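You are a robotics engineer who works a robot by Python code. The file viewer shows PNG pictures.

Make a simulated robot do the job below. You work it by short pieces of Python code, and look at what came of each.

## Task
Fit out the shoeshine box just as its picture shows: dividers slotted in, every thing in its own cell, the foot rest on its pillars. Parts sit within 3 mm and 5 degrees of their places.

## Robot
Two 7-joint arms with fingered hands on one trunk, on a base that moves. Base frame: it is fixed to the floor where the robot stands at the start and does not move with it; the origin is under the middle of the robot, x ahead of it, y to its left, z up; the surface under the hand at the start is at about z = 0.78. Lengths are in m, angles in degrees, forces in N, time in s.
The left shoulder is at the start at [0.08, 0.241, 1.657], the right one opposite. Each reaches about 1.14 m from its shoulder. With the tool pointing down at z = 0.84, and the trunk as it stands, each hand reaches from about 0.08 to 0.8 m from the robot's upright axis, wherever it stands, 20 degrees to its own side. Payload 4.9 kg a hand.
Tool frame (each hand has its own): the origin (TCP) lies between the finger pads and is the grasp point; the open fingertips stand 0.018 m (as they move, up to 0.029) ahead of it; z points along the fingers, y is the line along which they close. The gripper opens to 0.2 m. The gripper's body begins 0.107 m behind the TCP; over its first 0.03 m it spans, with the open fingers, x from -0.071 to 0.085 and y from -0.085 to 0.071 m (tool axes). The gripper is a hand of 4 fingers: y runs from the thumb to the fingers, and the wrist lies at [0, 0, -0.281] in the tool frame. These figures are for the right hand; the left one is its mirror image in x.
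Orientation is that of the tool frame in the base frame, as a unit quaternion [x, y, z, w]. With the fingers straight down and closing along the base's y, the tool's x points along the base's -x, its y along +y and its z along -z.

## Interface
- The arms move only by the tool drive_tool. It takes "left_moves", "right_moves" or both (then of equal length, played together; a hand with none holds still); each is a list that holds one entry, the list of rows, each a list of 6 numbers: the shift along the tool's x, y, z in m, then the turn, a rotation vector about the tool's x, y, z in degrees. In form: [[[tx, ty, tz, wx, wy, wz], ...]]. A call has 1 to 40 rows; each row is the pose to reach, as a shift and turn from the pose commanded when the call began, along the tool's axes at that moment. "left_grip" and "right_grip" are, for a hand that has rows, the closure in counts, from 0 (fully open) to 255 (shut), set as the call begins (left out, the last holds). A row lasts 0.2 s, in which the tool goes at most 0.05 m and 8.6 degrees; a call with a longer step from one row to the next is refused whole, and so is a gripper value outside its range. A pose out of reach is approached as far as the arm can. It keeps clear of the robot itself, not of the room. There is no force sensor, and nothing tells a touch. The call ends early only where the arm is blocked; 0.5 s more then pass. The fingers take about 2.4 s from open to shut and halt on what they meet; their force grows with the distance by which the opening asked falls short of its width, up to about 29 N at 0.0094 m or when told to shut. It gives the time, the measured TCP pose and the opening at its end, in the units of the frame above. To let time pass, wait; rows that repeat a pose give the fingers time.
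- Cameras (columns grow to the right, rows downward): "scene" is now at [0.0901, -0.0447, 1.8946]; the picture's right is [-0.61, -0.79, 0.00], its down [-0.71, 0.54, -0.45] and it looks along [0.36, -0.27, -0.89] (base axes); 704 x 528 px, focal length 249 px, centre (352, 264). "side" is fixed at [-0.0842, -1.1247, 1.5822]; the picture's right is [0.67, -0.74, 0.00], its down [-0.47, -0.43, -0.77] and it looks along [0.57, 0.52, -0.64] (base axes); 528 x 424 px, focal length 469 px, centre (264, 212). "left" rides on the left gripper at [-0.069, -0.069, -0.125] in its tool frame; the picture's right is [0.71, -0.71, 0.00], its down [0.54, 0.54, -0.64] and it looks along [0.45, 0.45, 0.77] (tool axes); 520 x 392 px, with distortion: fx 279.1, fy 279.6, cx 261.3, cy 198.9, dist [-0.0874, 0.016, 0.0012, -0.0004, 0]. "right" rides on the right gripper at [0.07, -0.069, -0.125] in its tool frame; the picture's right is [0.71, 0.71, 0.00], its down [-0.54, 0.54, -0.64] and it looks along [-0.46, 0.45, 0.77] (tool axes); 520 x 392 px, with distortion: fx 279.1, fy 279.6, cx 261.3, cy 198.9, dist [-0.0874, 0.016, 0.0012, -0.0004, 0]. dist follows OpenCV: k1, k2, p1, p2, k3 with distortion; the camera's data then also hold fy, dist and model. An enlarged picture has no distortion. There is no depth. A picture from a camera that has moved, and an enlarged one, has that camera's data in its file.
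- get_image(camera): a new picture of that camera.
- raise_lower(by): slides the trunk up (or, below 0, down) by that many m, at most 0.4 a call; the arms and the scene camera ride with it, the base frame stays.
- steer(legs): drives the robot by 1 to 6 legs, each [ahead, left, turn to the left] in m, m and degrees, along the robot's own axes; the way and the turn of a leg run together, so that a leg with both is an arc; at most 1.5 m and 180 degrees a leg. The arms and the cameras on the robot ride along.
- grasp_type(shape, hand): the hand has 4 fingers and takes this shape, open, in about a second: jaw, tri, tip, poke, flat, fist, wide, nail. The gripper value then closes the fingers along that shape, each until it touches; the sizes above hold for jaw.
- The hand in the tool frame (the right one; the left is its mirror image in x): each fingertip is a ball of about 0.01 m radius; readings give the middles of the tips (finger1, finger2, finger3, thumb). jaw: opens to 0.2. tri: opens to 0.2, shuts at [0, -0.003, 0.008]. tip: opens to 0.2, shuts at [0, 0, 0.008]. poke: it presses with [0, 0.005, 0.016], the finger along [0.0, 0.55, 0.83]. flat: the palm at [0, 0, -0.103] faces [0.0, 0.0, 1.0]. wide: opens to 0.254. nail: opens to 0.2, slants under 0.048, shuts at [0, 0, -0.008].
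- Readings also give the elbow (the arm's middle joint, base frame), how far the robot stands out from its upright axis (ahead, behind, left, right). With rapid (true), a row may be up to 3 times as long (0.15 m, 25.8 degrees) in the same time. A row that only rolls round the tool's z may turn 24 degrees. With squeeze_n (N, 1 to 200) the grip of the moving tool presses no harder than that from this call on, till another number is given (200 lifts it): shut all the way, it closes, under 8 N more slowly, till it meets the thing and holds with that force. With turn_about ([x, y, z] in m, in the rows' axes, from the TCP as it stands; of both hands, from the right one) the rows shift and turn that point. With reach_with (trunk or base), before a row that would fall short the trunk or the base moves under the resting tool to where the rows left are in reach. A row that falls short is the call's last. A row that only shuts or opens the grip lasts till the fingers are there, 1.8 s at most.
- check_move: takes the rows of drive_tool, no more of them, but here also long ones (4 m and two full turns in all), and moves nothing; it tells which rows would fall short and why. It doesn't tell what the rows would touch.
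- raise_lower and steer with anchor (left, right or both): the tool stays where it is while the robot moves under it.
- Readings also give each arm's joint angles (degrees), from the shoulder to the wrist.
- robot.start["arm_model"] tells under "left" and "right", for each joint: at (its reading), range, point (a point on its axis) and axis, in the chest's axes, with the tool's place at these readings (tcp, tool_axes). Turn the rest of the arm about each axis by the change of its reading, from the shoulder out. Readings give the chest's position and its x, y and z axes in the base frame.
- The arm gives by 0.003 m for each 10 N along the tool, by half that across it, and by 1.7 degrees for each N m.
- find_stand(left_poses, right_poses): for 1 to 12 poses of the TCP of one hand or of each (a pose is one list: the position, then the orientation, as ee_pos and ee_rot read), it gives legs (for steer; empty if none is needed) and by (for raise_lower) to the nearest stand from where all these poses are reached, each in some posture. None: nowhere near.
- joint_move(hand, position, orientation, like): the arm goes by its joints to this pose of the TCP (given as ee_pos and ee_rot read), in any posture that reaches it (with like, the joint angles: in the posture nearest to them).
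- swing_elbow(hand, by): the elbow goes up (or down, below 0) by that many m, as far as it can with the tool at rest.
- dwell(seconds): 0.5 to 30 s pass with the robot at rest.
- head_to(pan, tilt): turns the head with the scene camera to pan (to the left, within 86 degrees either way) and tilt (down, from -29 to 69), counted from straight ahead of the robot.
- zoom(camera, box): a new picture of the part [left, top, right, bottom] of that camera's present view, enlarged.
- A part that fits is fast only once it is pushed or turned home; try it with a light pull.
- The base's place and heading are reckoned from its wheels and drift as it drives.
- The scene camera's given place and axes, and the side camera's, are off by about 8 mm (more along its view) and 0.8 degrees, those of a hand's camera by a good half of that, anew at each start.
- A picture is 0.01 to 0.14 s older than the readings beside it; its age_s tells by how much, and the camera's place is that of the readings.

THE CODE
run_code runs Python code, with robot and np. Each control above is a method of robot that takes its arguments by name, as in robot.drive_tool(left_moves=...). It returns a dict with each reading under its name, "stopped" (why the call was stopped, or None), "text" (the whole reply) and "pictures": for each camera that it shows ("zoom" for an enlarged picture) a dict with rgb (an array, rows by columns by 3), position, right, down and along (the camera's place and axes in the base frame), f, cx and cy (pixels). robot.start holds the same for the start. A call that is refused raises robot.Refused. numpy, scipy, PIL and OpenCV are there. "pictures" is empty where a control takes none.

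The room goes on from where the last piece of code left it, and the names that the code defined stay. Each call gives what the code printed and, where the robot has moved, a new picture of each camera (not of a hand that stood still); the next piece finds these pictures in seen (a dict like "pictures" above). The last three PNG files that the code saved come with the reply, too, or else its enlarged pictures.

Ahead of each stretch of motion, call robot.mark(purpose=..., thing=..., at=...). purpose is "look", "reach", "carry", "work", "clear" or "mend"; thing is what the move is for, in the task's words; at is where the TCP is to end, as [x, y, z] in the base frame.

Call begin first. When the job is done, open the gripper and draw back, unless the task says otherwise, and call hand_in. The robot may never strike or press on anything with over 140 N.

Request:
begin()

```text
The code runs in /workdir/runs/start0.
t: 0.0
left_ee_pos: [0.587, -0.0355, 1.0936]
left_ee_rot: [0.0, 1.0, 0.001, -0.001]
left_width: 0.1999
left_shape: jaw
left_fingertips: [[-0.1098, 0.0005, 0.0087], [-0.0005, 0.1101, 0.007], [0.1099, -0.0005, 0.0083], [0.0001, -0.1092, 0.0083]]
left_joint angles: [-30.4, 18.2, 2.3, 96.1, -0.8, -114.1, 117.9]
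left_elbow: [0.2362, 0.1505, 1.2437]
right_ee_pos: [0.4997, -0.5775, 1.0633]
right_ee_rot: [0.0, 1.0, 0.001, -0.001]
right_width: 0.2
right_shape: jaw
right_fingertips: [[0.109, 0.0006, 0.007], [-0.0004, 0.1089, 0.008], [-0.1091, 0.0001, 0.0077], [0.0002, -0.1101, 0.0076]]
right_joint angles: [38.5, 12.1, 0.4, 100.1, 0.0, -112.1, -128.9]
right_elbow: [0.1847, -0.3256, 1.2266]
trunk travel left (down, up): [-0.675, 0.165]
robot x, y, heading: [-0.0047, 0.0022, 0.2]
stands out: [0.707, 0.3, 0.345, 0.698]
chest position: [0.0055, -0.0031, 1.6557]
chest axes: [[1.0, 0.0, -0.0033], [0.0, 1.0, 0.0018], [0.0033, -0.0018, 1.0]]
head pan, tilt: [-37.5, 63.1]
at 0 s; pictures: scene, right, left, side
```

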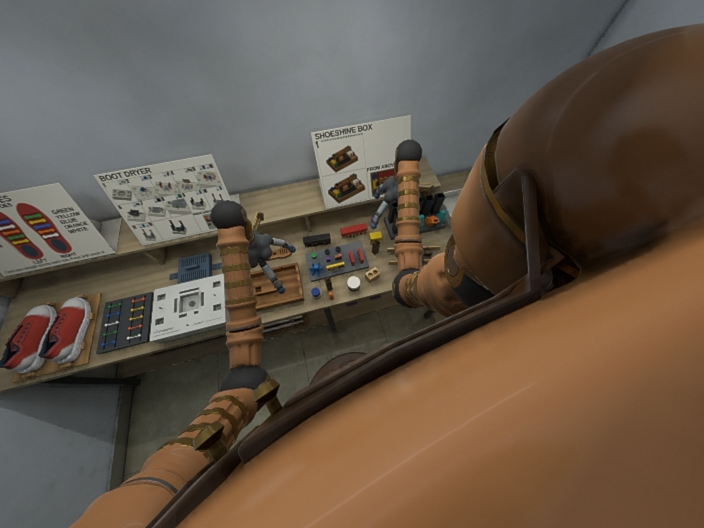

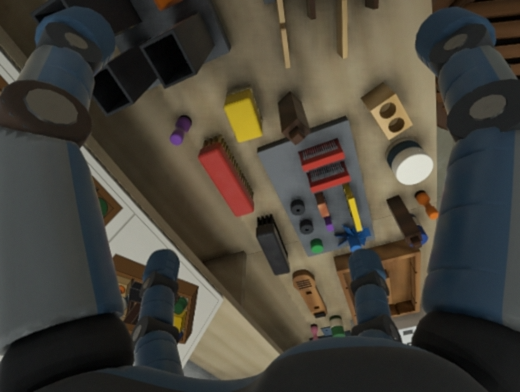

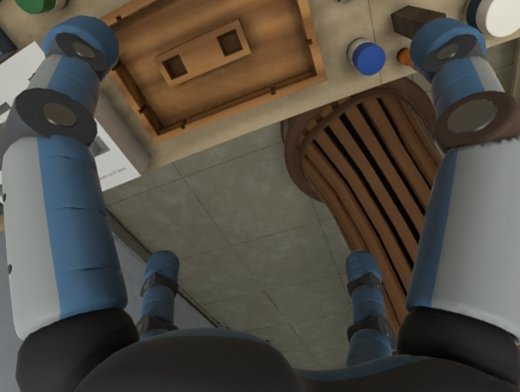

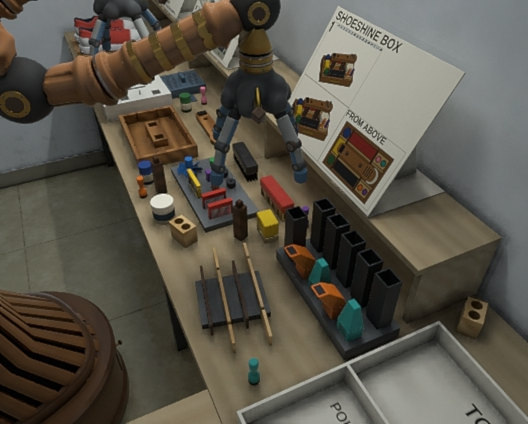

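```python
from PIL import Image
print(robot.start.keys())
def save(p, name, scale=1):
    im = Image.fromarray(np.asarray(p['rgb']).astype(np.uint8))
    if scale!=1: im = im.resize((int(im.width*scale), int(im.height*scale)), Image.LANCZOS)
    im.save(name)
r = robot.zoom(camera='side', box=[285,0,470,220]); p=r['pictures']['zoom']; print(p['rgb'].shape, {k:v for k,v in p.items() if k!='rgb'}); save(p,'a.png')
r = robot.zoom(camera='side', box=[315,115,405,210]); save(r['pictures']['zoom'],'b.png')
r = robot.zoom(camera='scene', box=[305,110,425,215]); save(r['pictures']['zoom'],'c.png')
```

```text
dict_keys(['stopped', 'text', 't', 'left_ee_pos', 'left_ee_rot', 'left_width', 'left_shape', 'left_fingertips', 'left_joint angles', 'left_elbow', 'right_ee_pos', 'right_ee_rot', 'right_width', 'right_shape', 'right_fingertips', 'right_joint angles', 'right_elbow', 'trunk travel left (down, up)', 'robot x, y, heading', 'stands out', 'chest position', 'chest axes', 'head pan, tilt', 'pictures', 'arm_model'])
(424, 528, 3) {'position': array([-0.0842, -1.1247,  1.5822]), 'right': array([ 0.6743, -0.7385,  0.    ]), 'down': array([-0.4733, -0.4321, -0.7676]), 'along': array([ 0.5669,  0.5176, -0.6409]), 'f': 903.8, 'cx': 45.3, 'cy': 408.6, 'age_s': 0.077}
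at 0 s; pictures: a.png, b.png, c.png
```

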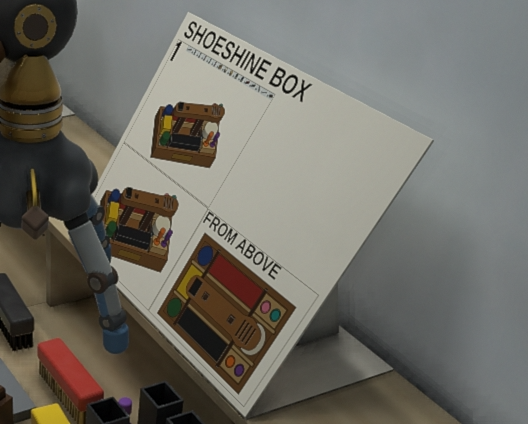

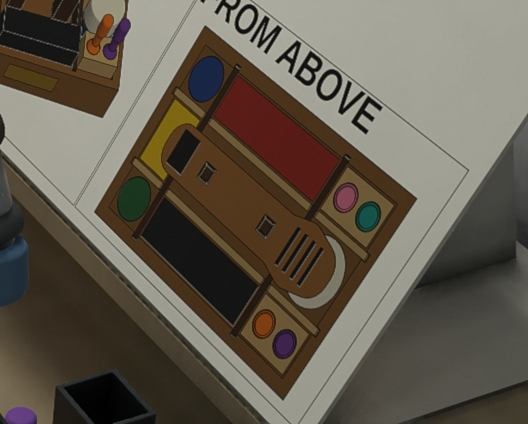

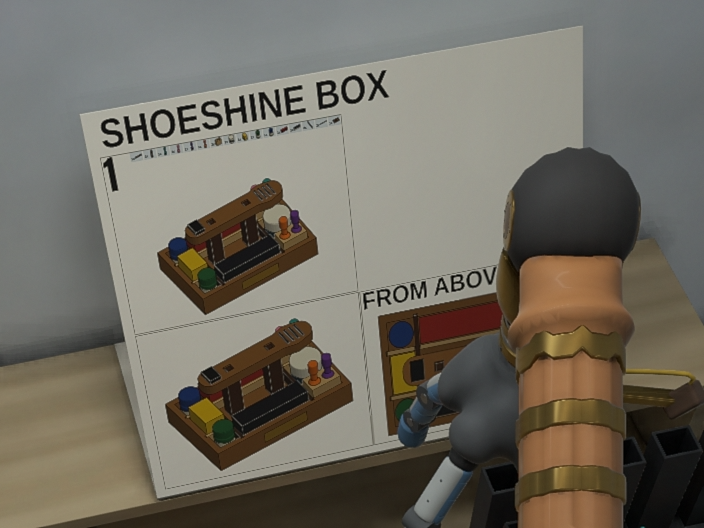

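```python
def zoom(cam, box, name=None, scale=1):
    r = robot.zoom(camera=cam, box=[float(b) for b in box]); p=r['pictures']['zoom']
    if name: save(p,name,scale)
    return p
zoom('scene',[325,165,372,205],'a.png',1.5)
zoom('scene',[320,128,372,178],'b.png',1.5)
zoom('scene',[235,215,365,320],'c.png',1.5)
```

```text
at 0 s; pictures: a.png, b.png, c.png
```

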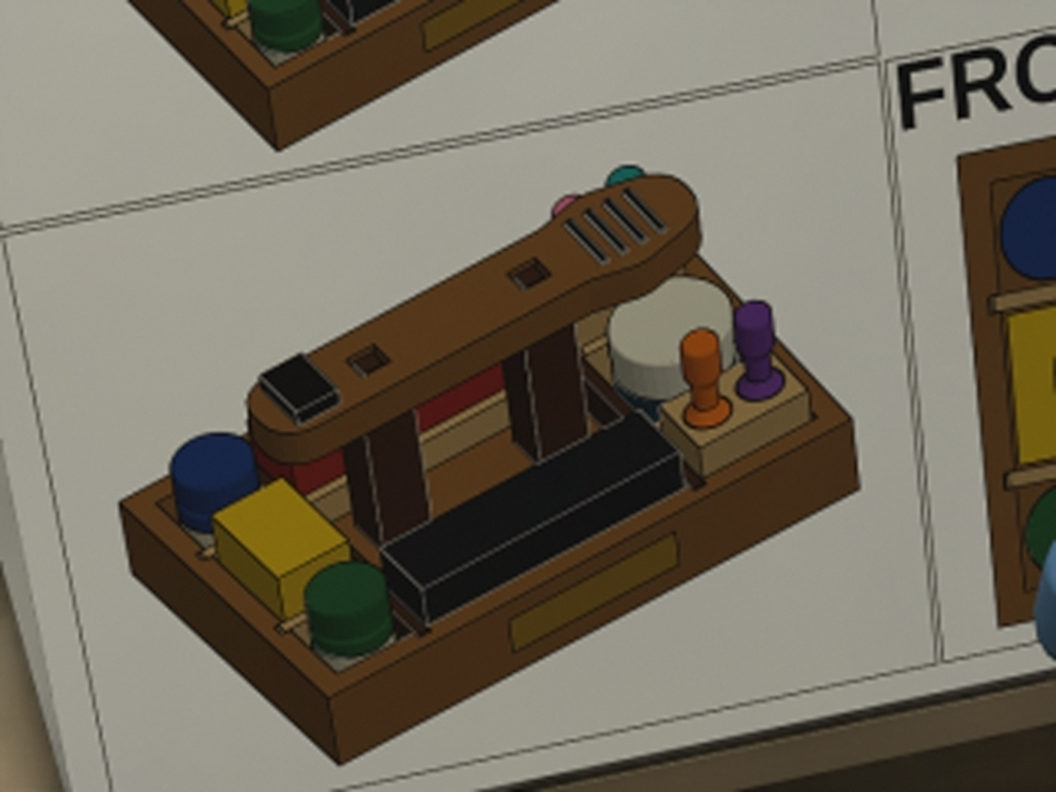

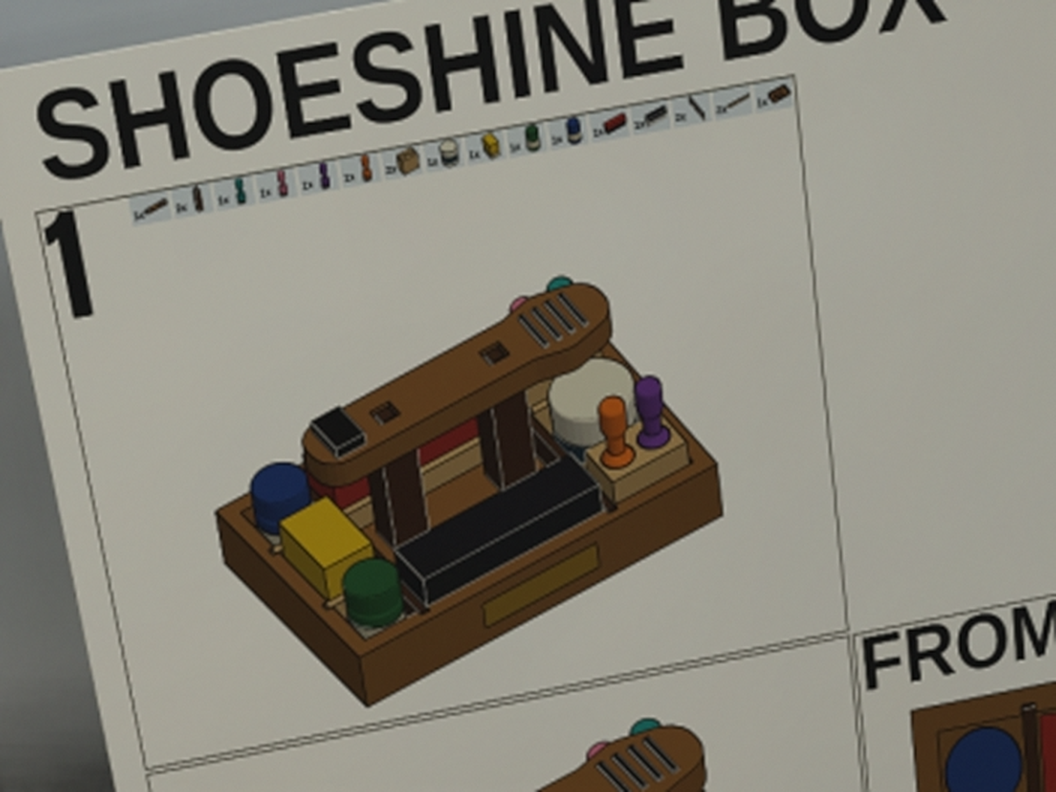

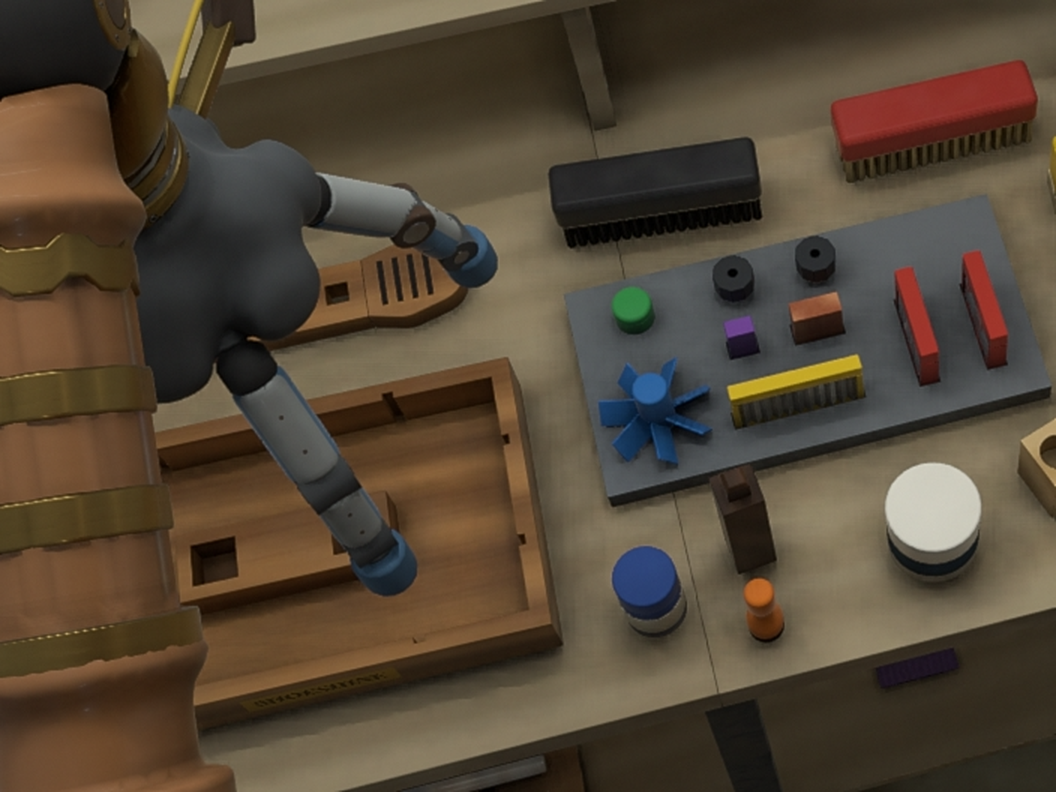

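```python
zoom('side',[105,70,245,190],'a.png',2)
zoom('side',[130,140,320,270],'b.png',2)
zoom('side',[175,225,325,400],'c.png',2)
```

```text
at 0 s; pictures: a.png, b.png, c.png
```

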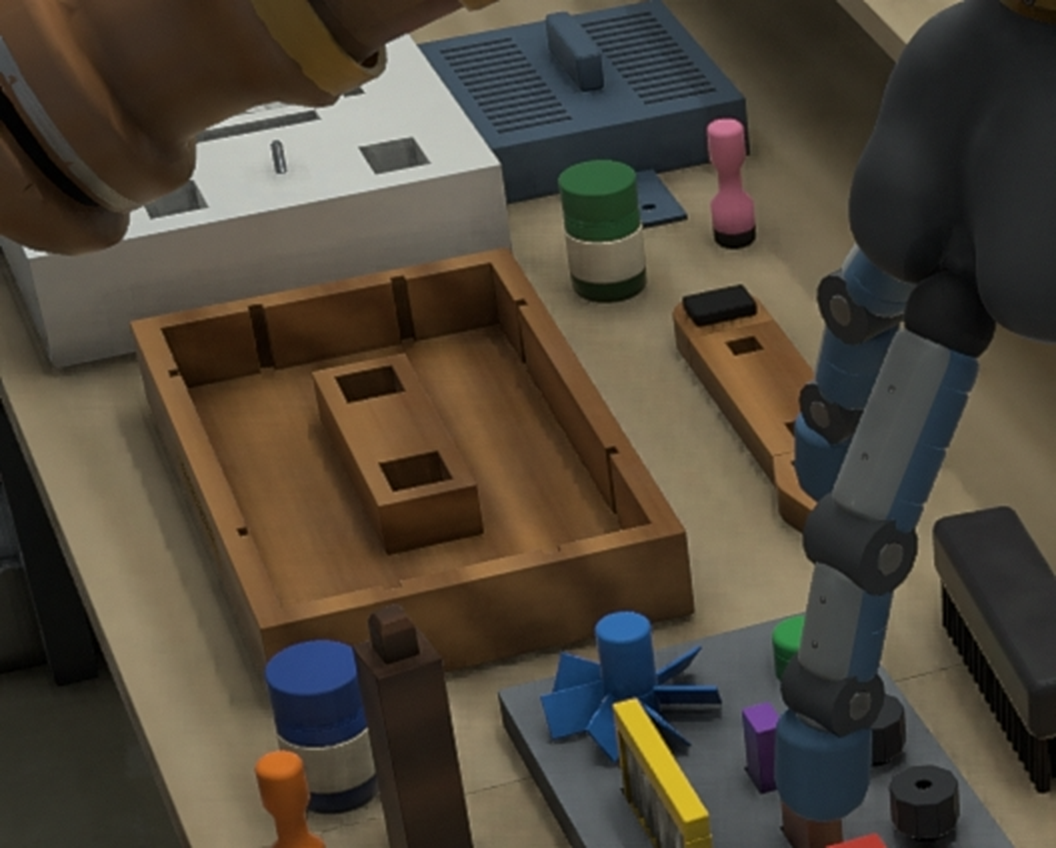

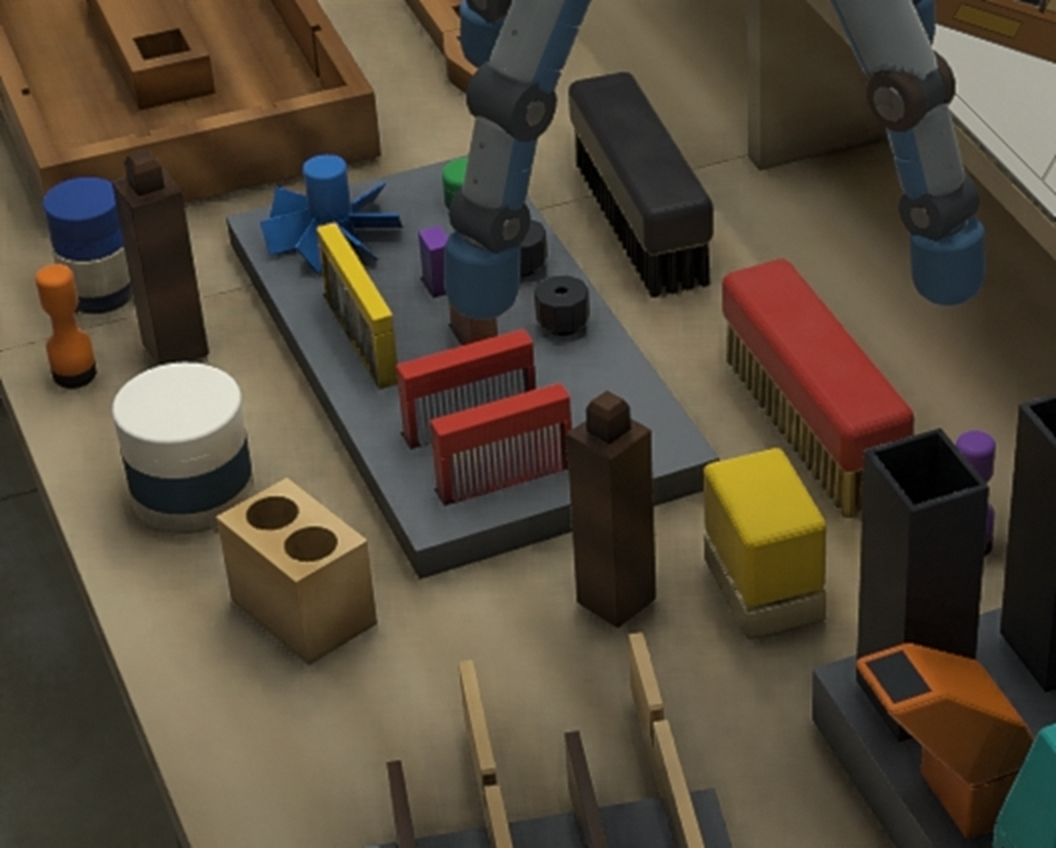

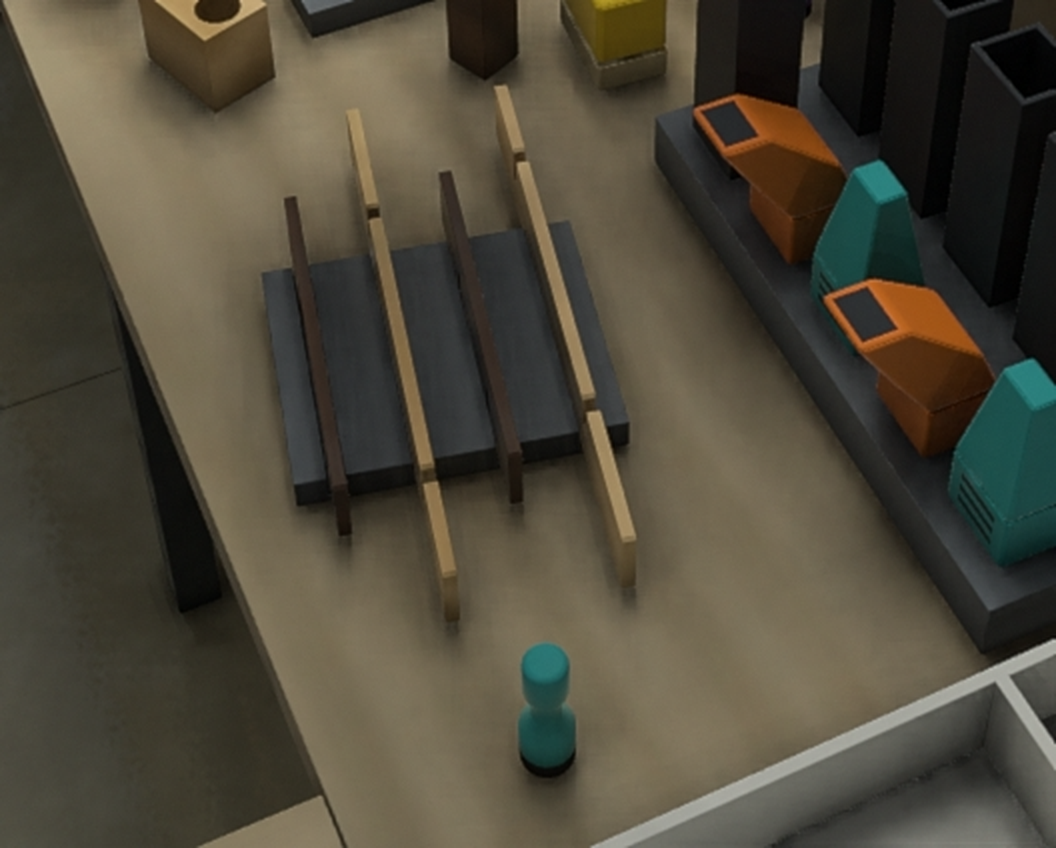

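```python
import cv2, json
from scipy.spatial.transform import Rotation as Rot
np.set_printoptions(precision=4, suppress=True, linewidth=160)
S=robot.start
for k,p in S['pictures'].items(): print(k,{a:b for a,b in p.items() if a!='rgb'})
def camR(p): return np.array([p['right'],p['down'],p['along']],float).T
def camK(p): return np.array([[p['f'],0,p['cx']],[0,p.get('fy',p['f']),p['cy']],[0,0,1.]])
def ray(p,uv):
    uv=np.array(uv,float).reshape(-1,2)
    if p.get('dist') is not None:
        n=cv2.undistortPoints(uv.reshape(-1,1,2),camK(p),np.array(p['dist'],float)).reshape(-1,2)
    else:
        n=(uv-[p['cx'],p['cy']])/[p['f'],p.get('fy',p['f'])]
    d=np.c_[n,np.ones(len(n))]@camR(p).T
    return d/np.linalg.norm(d,axis=1,keepdims=True)
def hit(p,uv,z):
    d=ray(p,uv); o=np.array(p['position'],float)
    t=(z-o[2])/d[:,2]
    r=o+d*t[:,None]
    return r[0] if len(r)==1 else r
def proj(p,X):
    X=np.array(X,float).reshape(-1,3)
    c=(X-np.array(p['position']))@camR(p)
    x=c[:,0]/c[:,2]; y=c[:,1]/c[:,2]
    if p.get('dist') is not None:
        k1,k2,p1,p2,k3=p['dist']; r2=x*x+y*y
        rad=1+k1*r2+k2*r2**2+k3*r2**3
        x,y=x*rad+2*p1*x*y+p2*(r2+2*x*x), y*rad+p1*(r2+2*y*y)+2*p2*x*y
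    uv=np.c_[x*p['f']+p['cx'], y*p.get('fy',p['f'])+p['cy']]
    uv[c[:,2]<=0]=-1e4
    return uv
def ortho(p,z,xr,yr,res=0.001,grid=0.05):
    # picture: up = +x, left = +y
    xs=np.arange(xr[1],xr[0],-res); ys=np.arange(yr[1],yr[0],-res)
    Y,X=np.meshgrid(ys,xs)
    uv=proj(p,np.c_[X.ravel(),Y.ravel(),np.full(X.size,z)]).astype(np.float32)
    im=cv2.remap(np.asarray(p['rgb']).astype(np.uint8),uv[:,0].reshape(X.shape),uv[:,1].reshape(X.shape),cv2.INTER_CUBIC)
    im=np.ascontiguousarray(im)
    if grid:
        for x in np.arange(np.ceil(xr[0]/grid)*grid,xr[1],grid):
            r=int(round((xr[1]-x)/res)); cv2.line(im,(0,r),(8,r),(255,255,0),1); cv2.putText(im,'%.2f'%x,(10,r+4),0,0.35,(255,255,0),1)
            for y in np.arange(np.ceil(yr[0]/grid)*grid,yr[1],grid):
                c=int(round((yr[1]-y)/res)); cv2.drawMarker(im,(c,r),(255,255,0),cv2.MARKER_CROSS,5,1)
        for y in np.arange(np.ceil(yr[0]/grid)*grid,yr[1],grid):
            c=int(round((yr[1]-y)/res)); cv2.putText(im,'%.2f'%y,(c-14,12),0,0.35,(255,255,0),1)
    return im
Image.fromarray(ortho(S['pictures']['side'],0.78,(0.0,1.1),(-1.2,0.4),0.0013,0.1)).save('a.png')
Image.fromarray(ortho(zoom('scene',[150,130,490,385]),0.78,(0.0,1.1),(-1.2,0.4),0.0013,0.1)).save('b.png')
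zoom('side',[380,230,528,400],'c.png',1.5)
print(S['arm_model'])
```

```text
scene {'position': array([ 0.0901, -0.0447,  1.8946]), 'right': array([-0.6086, -0.7935,  0.0006]), 'down': array([-0.7088,  0.5434, -0.4498]), 'along': array([ 0.3566, -0.2742, -0.8931]), 'f': 248.9, 'cx': 352.0, 'cy': 264.0, 'age_s': 0.022}
right {'position': array([ 0.429 , -0.6462,  1.1876]), 'right': array([-0.7071,  0.7071,  0.0033]), 'down': array([0.5433, 0.5402, 0.6428]), 'along': array([ 0.4526,  0.4564, -0.7661]), 'f': 279.1, 'cx': 261.3, 'cy': 198.9, 'fy': 279.6, 'dist': array([-0.0874,  0.016 ,  0.0012, -0.0004,  0.    ]), 'model': 'radial', 'age_s': 0.016}
left {'position': array([ 0.6546, -0.1077,  1.2198]), 'right': array([-0.7065, -0.7077,  0.0007]), 'down': array([-0.5407,  0.5405,  0.6447]), 'along': array([-0.4566,  0.4551, -0.7645]), 'f': 279.1, 'cx': 261.3, 'cy': 198.9, 'fy': 279.6, 'dist': array([-0.0874,  0.016 ,  0.0012, -0.0004,  0.    ]), 'model': 'radial', 'age_s': 0.041}
side {'position': array([-0.0842, -1.1247,  1.5822]), 'right': array([ 0.6743, -0.7385,  0.    ]), 'down': array([-0.4733, -0.4321, -0.7676]), 'along': array([ 0.5669,  0.5176, -0.6409]), 'f': 469.0, 'cx': 264.0, 'cy': 212.0, 'age_s': 0.077}
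{'left': {'at': [-30.4, 18.19, 2.25, 96.08, -0.79, -114.12, 117.93], 'range': [[-107.0, 107.0], [-66.0, 124.0], [-147.0, 147.0], [2.0, 147.0], [-164.0, 164.0], [-115.0, 115.0], [-172.0, 172.0]], 'point': [[0.0741, 0.2442, 0.1103], [0.0745, 0.244, 0.0], [0.111, 0.2226, -0.1273], [0.231, 0.1541, -0.4113], [0.3521, 0.0892, -0.3942], [0.5778, -0.0305, -0.278], [0.5782, -0.0307, -0.348]], 'axis': [[-0.0033, 0.0018, 1.0], [-0.506, -0.8625, -0.0001], [-0.2725, 0.1597, 0.9488], [-0.4735, -0.8807, 0.0123], [-0.8041, 0.4265, -0.4143], [-0.4685, -0.8835, -0.0002], [-0.0056, 0.0027, 1.0]], 'slides': [False, False, False, False, False, False, False], 'tcp': [0.5794, -0.0312, -0.5587], 'tool_axes': [[-1.0, 0.0001, -0.0056], [0.0001, 1.0, -0.0027], [0.0056, -0.0027, -1.0]]}, 'right': {'at': [38.49, 12.13, 0.39, 100.1, -0.04, -112.09, -128.88], 'range': [[-107.0, 107.0], [-66.0, 124.0], [-147.0, 147.0], [2.0, 147.0], [-164.0, 164.0], [-115.0, 115.0], [-172.0, 172.0]], 'point': [[0.0741, -0.2377, 0.1111], [0.0745, -0.2379, 0.0008], [0.097, -0.2557, -0.1302], [0.1809, -0.3226, -0.4272], [0.2883, -0.4091, -0.415], [0.4902, -0.5721, -0.3079], [0.4906, -0.5723, -0.3779]], 'axis': [[0.0033, -0.0018, -1.0], [-0.6223, -0.7828, -0.0006], [0.1677, -0.1325, -0.9769], [-0.6275, -0.7786, -0.0021], [0.7192, -0.5806, 0.3817], [-0.6277, -0.7785, -0.0014], [0.0056, -0.0027, -1.0]], 'slides': [False, False, False, False, False, False, False], 'tcp': [0.4917, -0.5728, -0.5886], 'tool_axes': [[-1.0, 0.0, -0.0056], [0.0, 1.0, -0.0027], [0.0056, -0.0027, -1.0]]}}
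at 0 s; pictures: a.png, b.png, c.png
```

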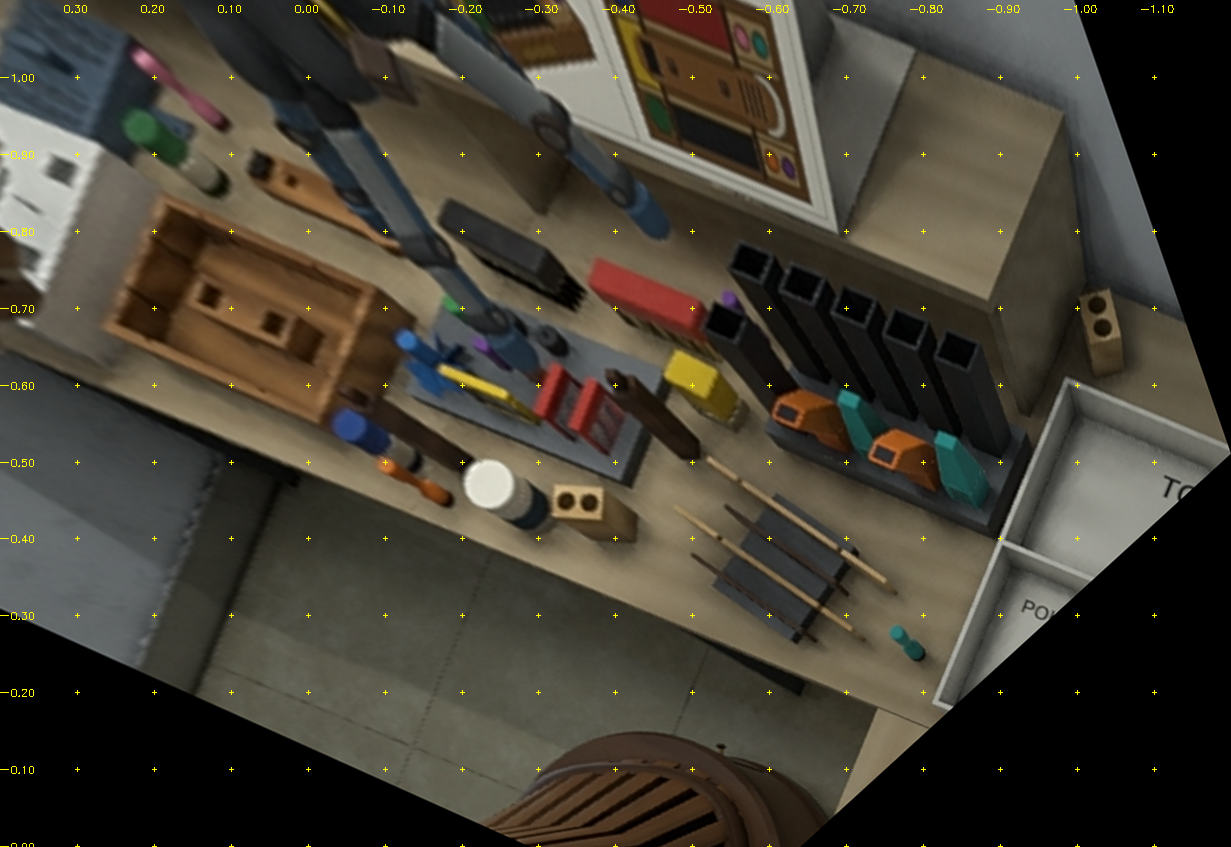

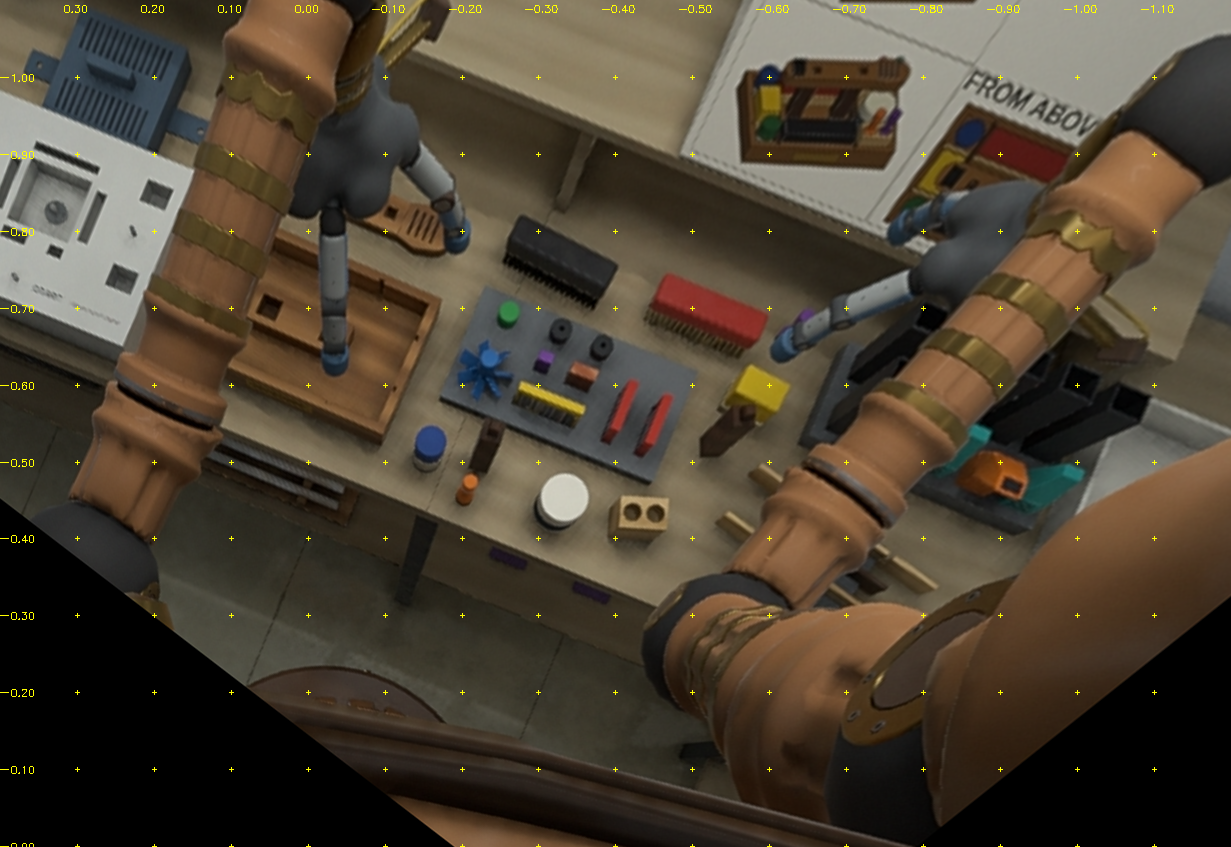

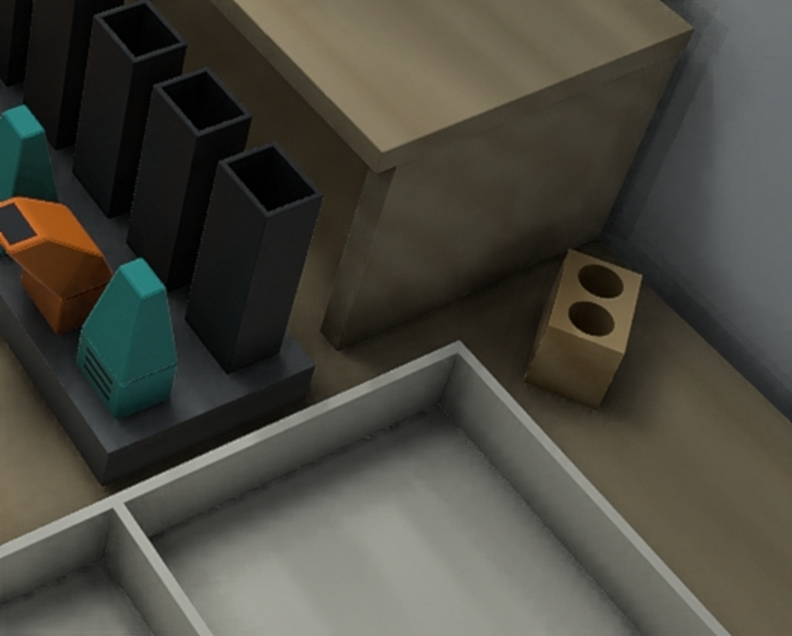

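```python
import time
t0=time.time()
r=robot.get_image(camera='left'); print(r['text']); print({k:v for k,v in r['pictures']['left'].items() if k!='rgb'}); print(time.time()-t0)
t0=time.time()
r=robot.zoom(camera='left',box=[0,0,260,196]); print(r['text']); print({k:v for k,v in r['pictures']['zoom'].items() if k!='rgb'}); print(time.time()-t0)
save(r['pictures']['zoom'],'a.png',2)
r=robot.zoom(camera='right',box=[230,60,490,256]); print({k:v for k,v in r['pictures']['zoom'].items() if k!='rgb'})
save(r['pictures']['zoom'],'b.png',2)
r=robot.zoom(camera='right',box=[230,0,400,128]); print({k:v for k,v in r['pictures']['zoom'].items() if k!='rgb'})
save(r['pictures']['zoom'],'c.png',2)
```

```text
taken
{'position': array([ 0.6546, -0.1077,  1.2198]), 'right': array([-0.7065, -0.7077,  0.0007]), 'down': array([-0.5407,  0.5405,  0.6447]), 'along': array([-0.4566,  0.4551, -0.7645]), 'f': 279.1, 'cx': 261.3, 'cy': 198.9, 'fy': 279.6, 'dist': array([-0.0874,  0.016 ,  0.0012, -0.0004,  0.    ]), 'model': 'radial', 'age_s': 0.041}
0.9504978656768799
1.79 times; it has an f, cx and cy of its own
{'position': array([ 0.6546, -0.1077,  1.2198]), 'right': array([-0.7065, -0.7077,  0.0007]), 'down': array([-0.5407,  0.5405,  0.6447]), 'along': array([-0.4566,  0.4551, -0.7645]), 'f': 498.3, 'cx': 521.2, 'cy': 396.7, 'age_s': 0.041}
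0.6221365928649902
{'position': array([ 0.429 , -0.6462,  1.1876]), 'right': array([-0.7071,  0.7071,  0.0033]), 'down': array([0.5433, 0.5402, 0.6428]), 'along': array([ 0.4526,  0.4564, -0.7661]), 'f': 517.7, 'cx': 59.4, 'cy': 279.6, 'age_s': 0.016}
{'position': array([ 0.429 , -0.6462,  1.1876]), 'right': array([-0.7071,  0.7071,  0.0033]), 'down': array([0.5433, 0.5402, 0.6428]), 'along': array([ 0.4526,  0.4564, -0.7661]), 'f': 772.4, 'cx': 99.6, 'cy': 589.0, 'age_s': 0.016}
at 0 s; pictures: a.png, b.png, c.png
```

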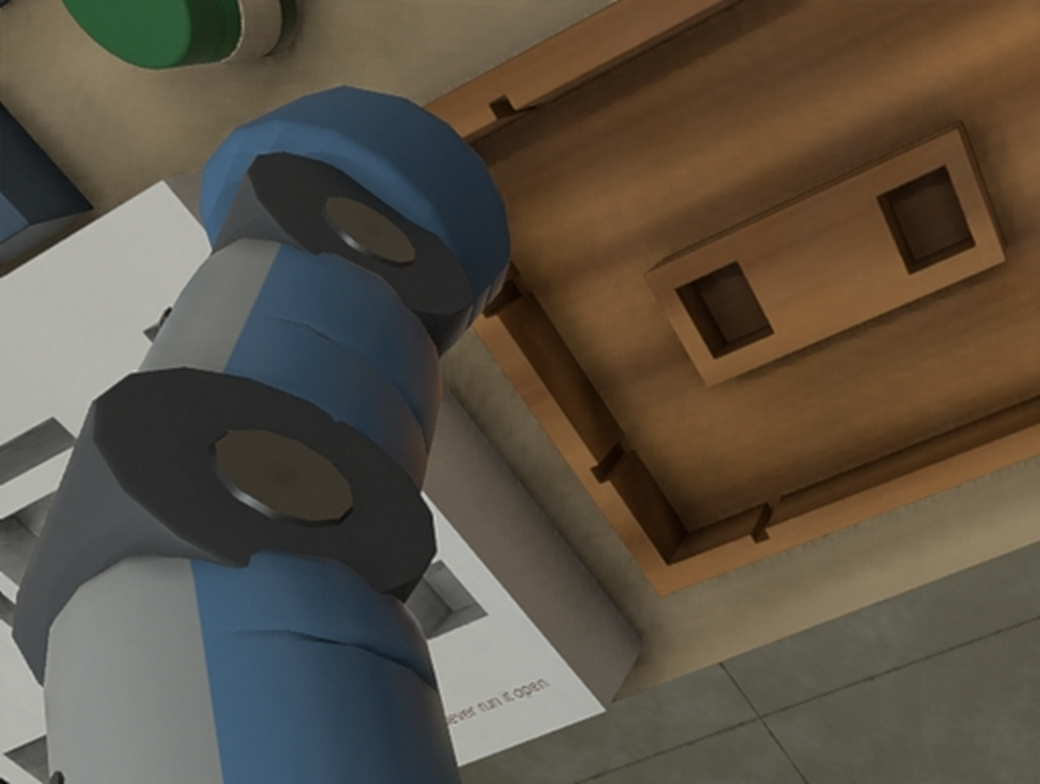

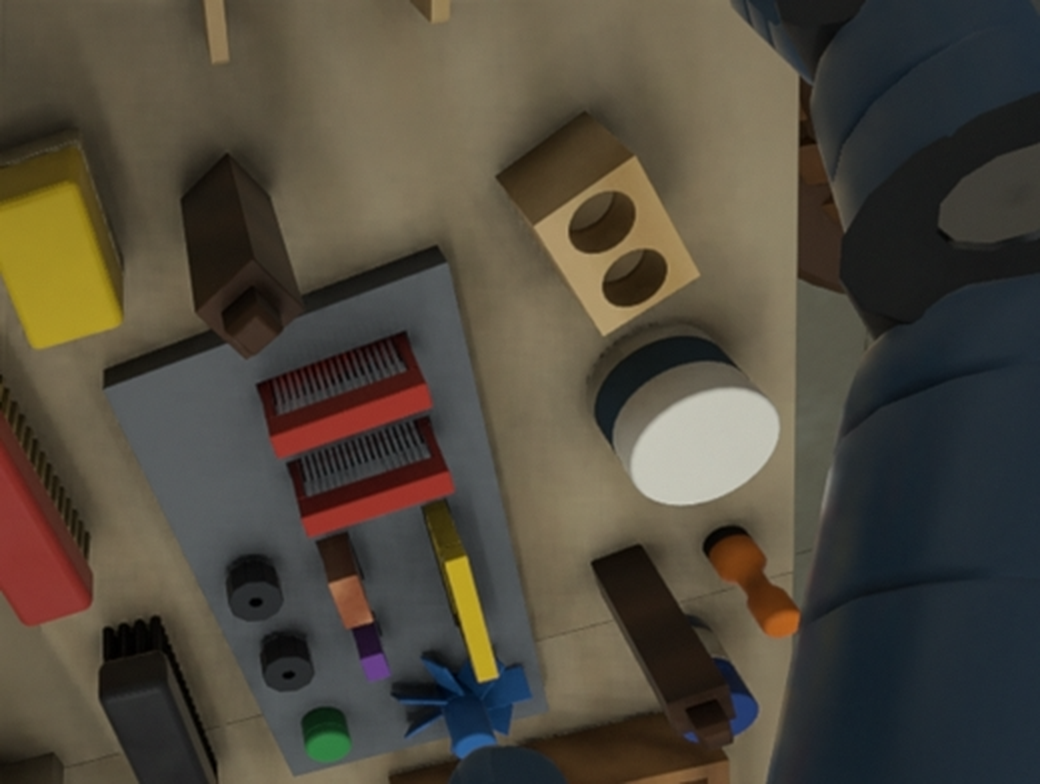

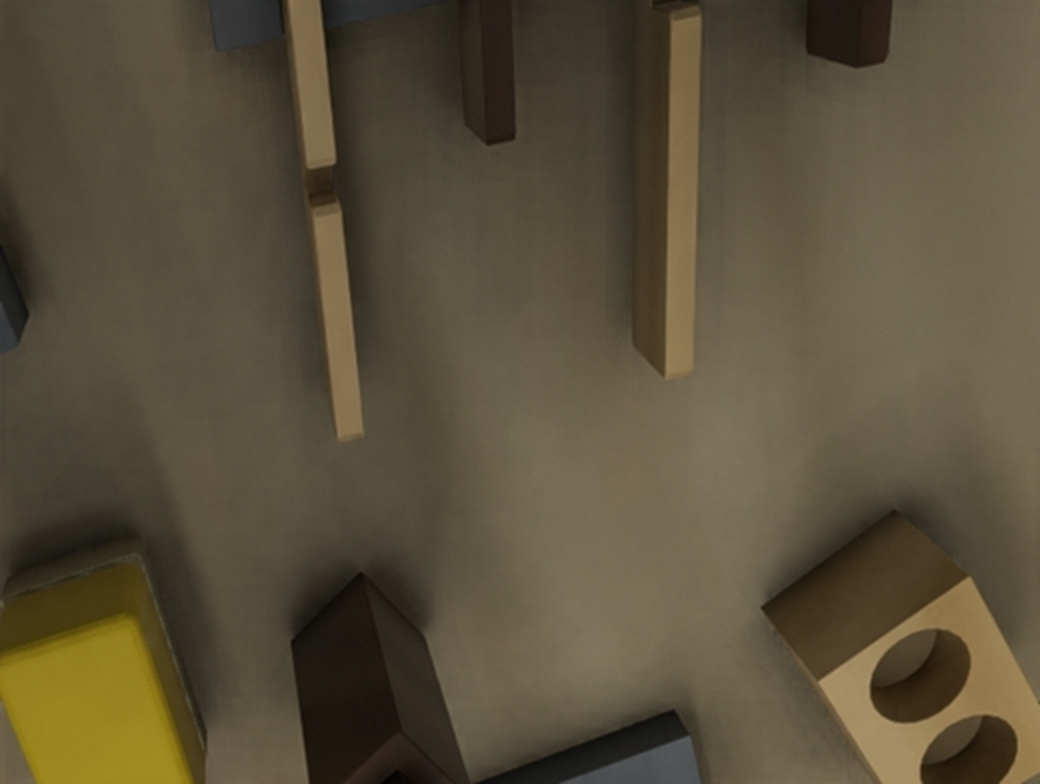

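```python
import pickle
SZ={'scene':(704,528),'side':(528,424),'left':(520,392),'right':(520,392)}
F0={'scene':248.9,'side':469.0,'left':279.1,'right':279.1}
V={}
LAST=dict(S)
def mosaic(cam, box=None, s=3.0, name=None):
    """stitched pinhole view; pixel index convention (centre of first pixel = 0)"""
    W,H=SZ[cam]
    if box is None: box=[0,0,W,H]
    box=[max(0,box[0]),max(0,box[1]),min(W,box[2]),min(H,box[3])]
    tw,th=W/s,H/s
    nx=max(1,int(np.ceil((box[2]-box[0]-tw*0.06)/(tw*0.94)-1e-6))); ny=max(1,int(np.ceil((box[3]-box[1]-th*0.06)/(th*0.94)-1e-6)))
    xs=np.linspace(box[0],box[2]-tw,nx) if nx>1 else [min(max(0,(box[0]+box[2]-tw)/2),W-tw)]
    ys=np.linspace(box[1],box[3]-th,ny) if ny>1 else [min(max(0,(box[1]+box[3]-th)/2),H-th)]
    tiles=[zoom(cam,[x,y,x+tw,y+th]) for y in ys for x in xs]
    f=F0[cam]*s
    x0=min((0-t['cx'])/t['f'] for t in tiles); x1=max((W-t['cx'])/t['f'] for t in tiles)
    y0=min((0-t['cy'])/t['f'] for t in tiles); y1=max((H-t['cy'])/t['f'] for t in tiles)
    w,h=int((x1-x0)*f),int((y1-y0)*f); cx,cy=-x0*f-0.5,-y0*f-0.5
    acc=np.zeros((h,w,3),np.float32); wt=np.zeros((h,w),np.float32)
    ww=np.outer(np.minimum(np.minimum(np.arange(H)+.5,H-np.arange(H)-.5),20),np.minimum(np.minimum(np.arange(W)+.5,W-np.arange(W)-.5),20)).astype(np.float32)
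    for t in tiles:
        k=f/t['f']; M=np.array([[k,0,cx-k*(t['cx']-0.5)],[0,k,cy-k*(t['cy']-0.5)]])
        a=cv2.warpAffine(np.asarray(t['rgb']).astype(np.float32),M,(w,h),flags=cv2.INTER_CUBIC,borderMode=cv2.BORDER_REPLICATE)
        b=cv2.warpAffine(ww,M,(w,h),flags=cv2.INTER_LINEAR)
        acc+=a*b[...,None]; wt+=b
    im=np.clip(acc/np.maximum(wt,1e-6)[...,None],0,255).astype(np.uint8)
    t=tiles[0]
    v=dict(rgb=im,position=np.array(t['position']),right=np.array(t['right']),down=np.array(t['down']),along=np.array(t['along']),f=f,cx=cx,cy=cy,cam=cam,
           rd={k:LAST[k] for k in LAST if k not in('pictures','text','arm_model')})
    v['raw']=(v['position'].copy(),camR(v).copy())
    if name: V[name]=v
    return v
t0=time.time()
mosaic('left',None,3,'L0'); mosaic('right',None,3,'R0'); mosaic('side',[60,40,528,424],4,'D0'); mosaic('scene',[140,150,470,340],5,'C0')
print(time.time()-t0,{k:v['rgb'].shape for k,v in V.items()})
save(V['L0'],'a.png',0.7)
```

```text
40.02811145782471 {'L0': (1309, 1745, 3), 'R0': (1309, 1745, 3), 'D0': (1536, 1872, 3), 'C0': (949, 1649, 3)}
at 0 s; pictures: a.png
```

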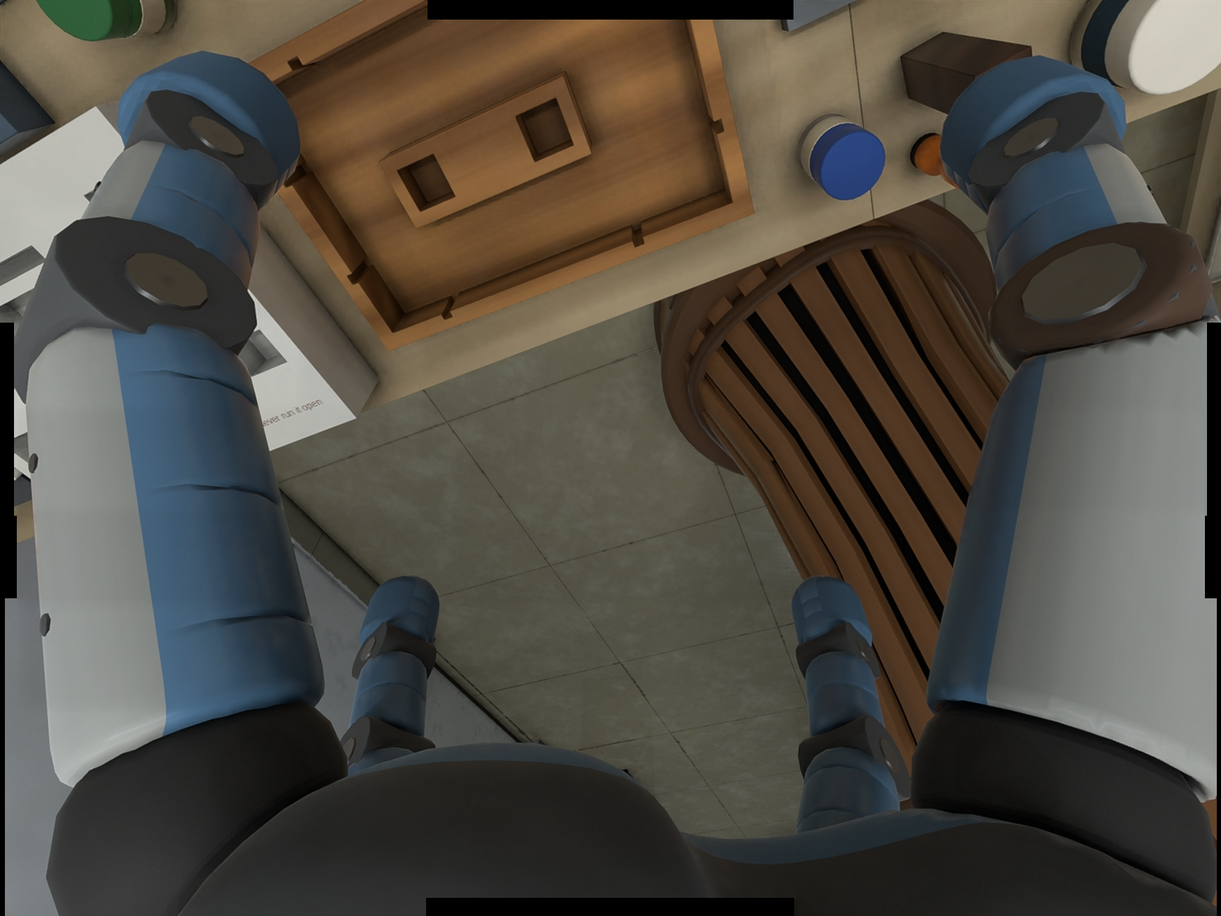

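```python
def crop(v,box,name,scale=None,tick=None,gamma=1.0,draw=None,maxw=1000):
    if isinstance(v,str): v=V[v]
    x0,y0,x1,y1=[int(b) for b in box]
    H,W=v['rgb'].shape[:2]; x0=max(0,x0);y0=max(0,y0);x1=min(W,x1);y1=min(H,y1)
    if scale is None: scale=min(maxw/(x1-x0),0.85*maxw/(y1-y0))
    im=v['rgb'][y0:y1,x0:x1]
    if gamma!=1: im=(255*(im/255.)**gamma).astype(np.uint8)
    M=np.array([[scale,0,0.5*scale-0.5],[0,scale,0.5*scale-0.5]])
    im=cv2.warpAffine(np.ascontiguousarray(im),M,(int((x1-x0)*scale),int((y1-y0)*scale)),flags=cv2.INTER_CUBIC if scale>=1 else cv2.INTER_AREA)
    T=lambda uv:(np.array(uv,float)-[x0,y0]+0.5)*scale-0.5
    if tick is None: tick=[t for t in (5,10,20,50,100,200) if t*scale>=55][0]
    if tick:
        for x in range(int(np.ceil(x0/tick))*tick,x1,tick):
            c=int(round(T([x,0])[0])); cv2.line(im,(c,0),(c,6),(0,255,255),1); cv2.putText(im,str(x),(c-12,17),0,0.35,(0,255,255),1)
        for y in range(int(np.ceil(y0/tick))*tick,y1,tick):
            c=int(round(T([0,y])[1])); cv2.line(im,(0,c),(6,c),(0,255,255),1); cv2.putText(im,str(y),(8,c+4),0,0.35,(0,255,255),1)
    if draw: draw(im,T)
    if name: Image.fromarray(im).save(name)
    return im
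def around(v,pts,m=20):
    if isinstance(v,str): v=V[v]
    uv=proj(v,pts); return [uv[:,0].min()-m,uv[:,1].min()-m,uv[:,0].max()+m,uv[:,1].max()+m]
crop('L0',[300,0,1100,520],'a.png',scale=1.25,gamma=0.8)
b=around('D0',[[0.5,-0.1,0.78],[0.8,0.15,0.83],[0.62,0.18,0.83],[0.72,-0.17,0.78]]); print(b)
crop('D0',[200,240,600,540],'b.png',scale=2.5,gamma=0.8)
crop('C0',[450,500,900,850],'c.png',scale=2,gamma=0.8)
```

```text
[np.float64(206.63898439541072), np.float64(220.12880134396215), np.float64(627.0313265581615), np.float64(566.4251382978931)]
at 0 s; pictures: a.png, b.png, c.png
```

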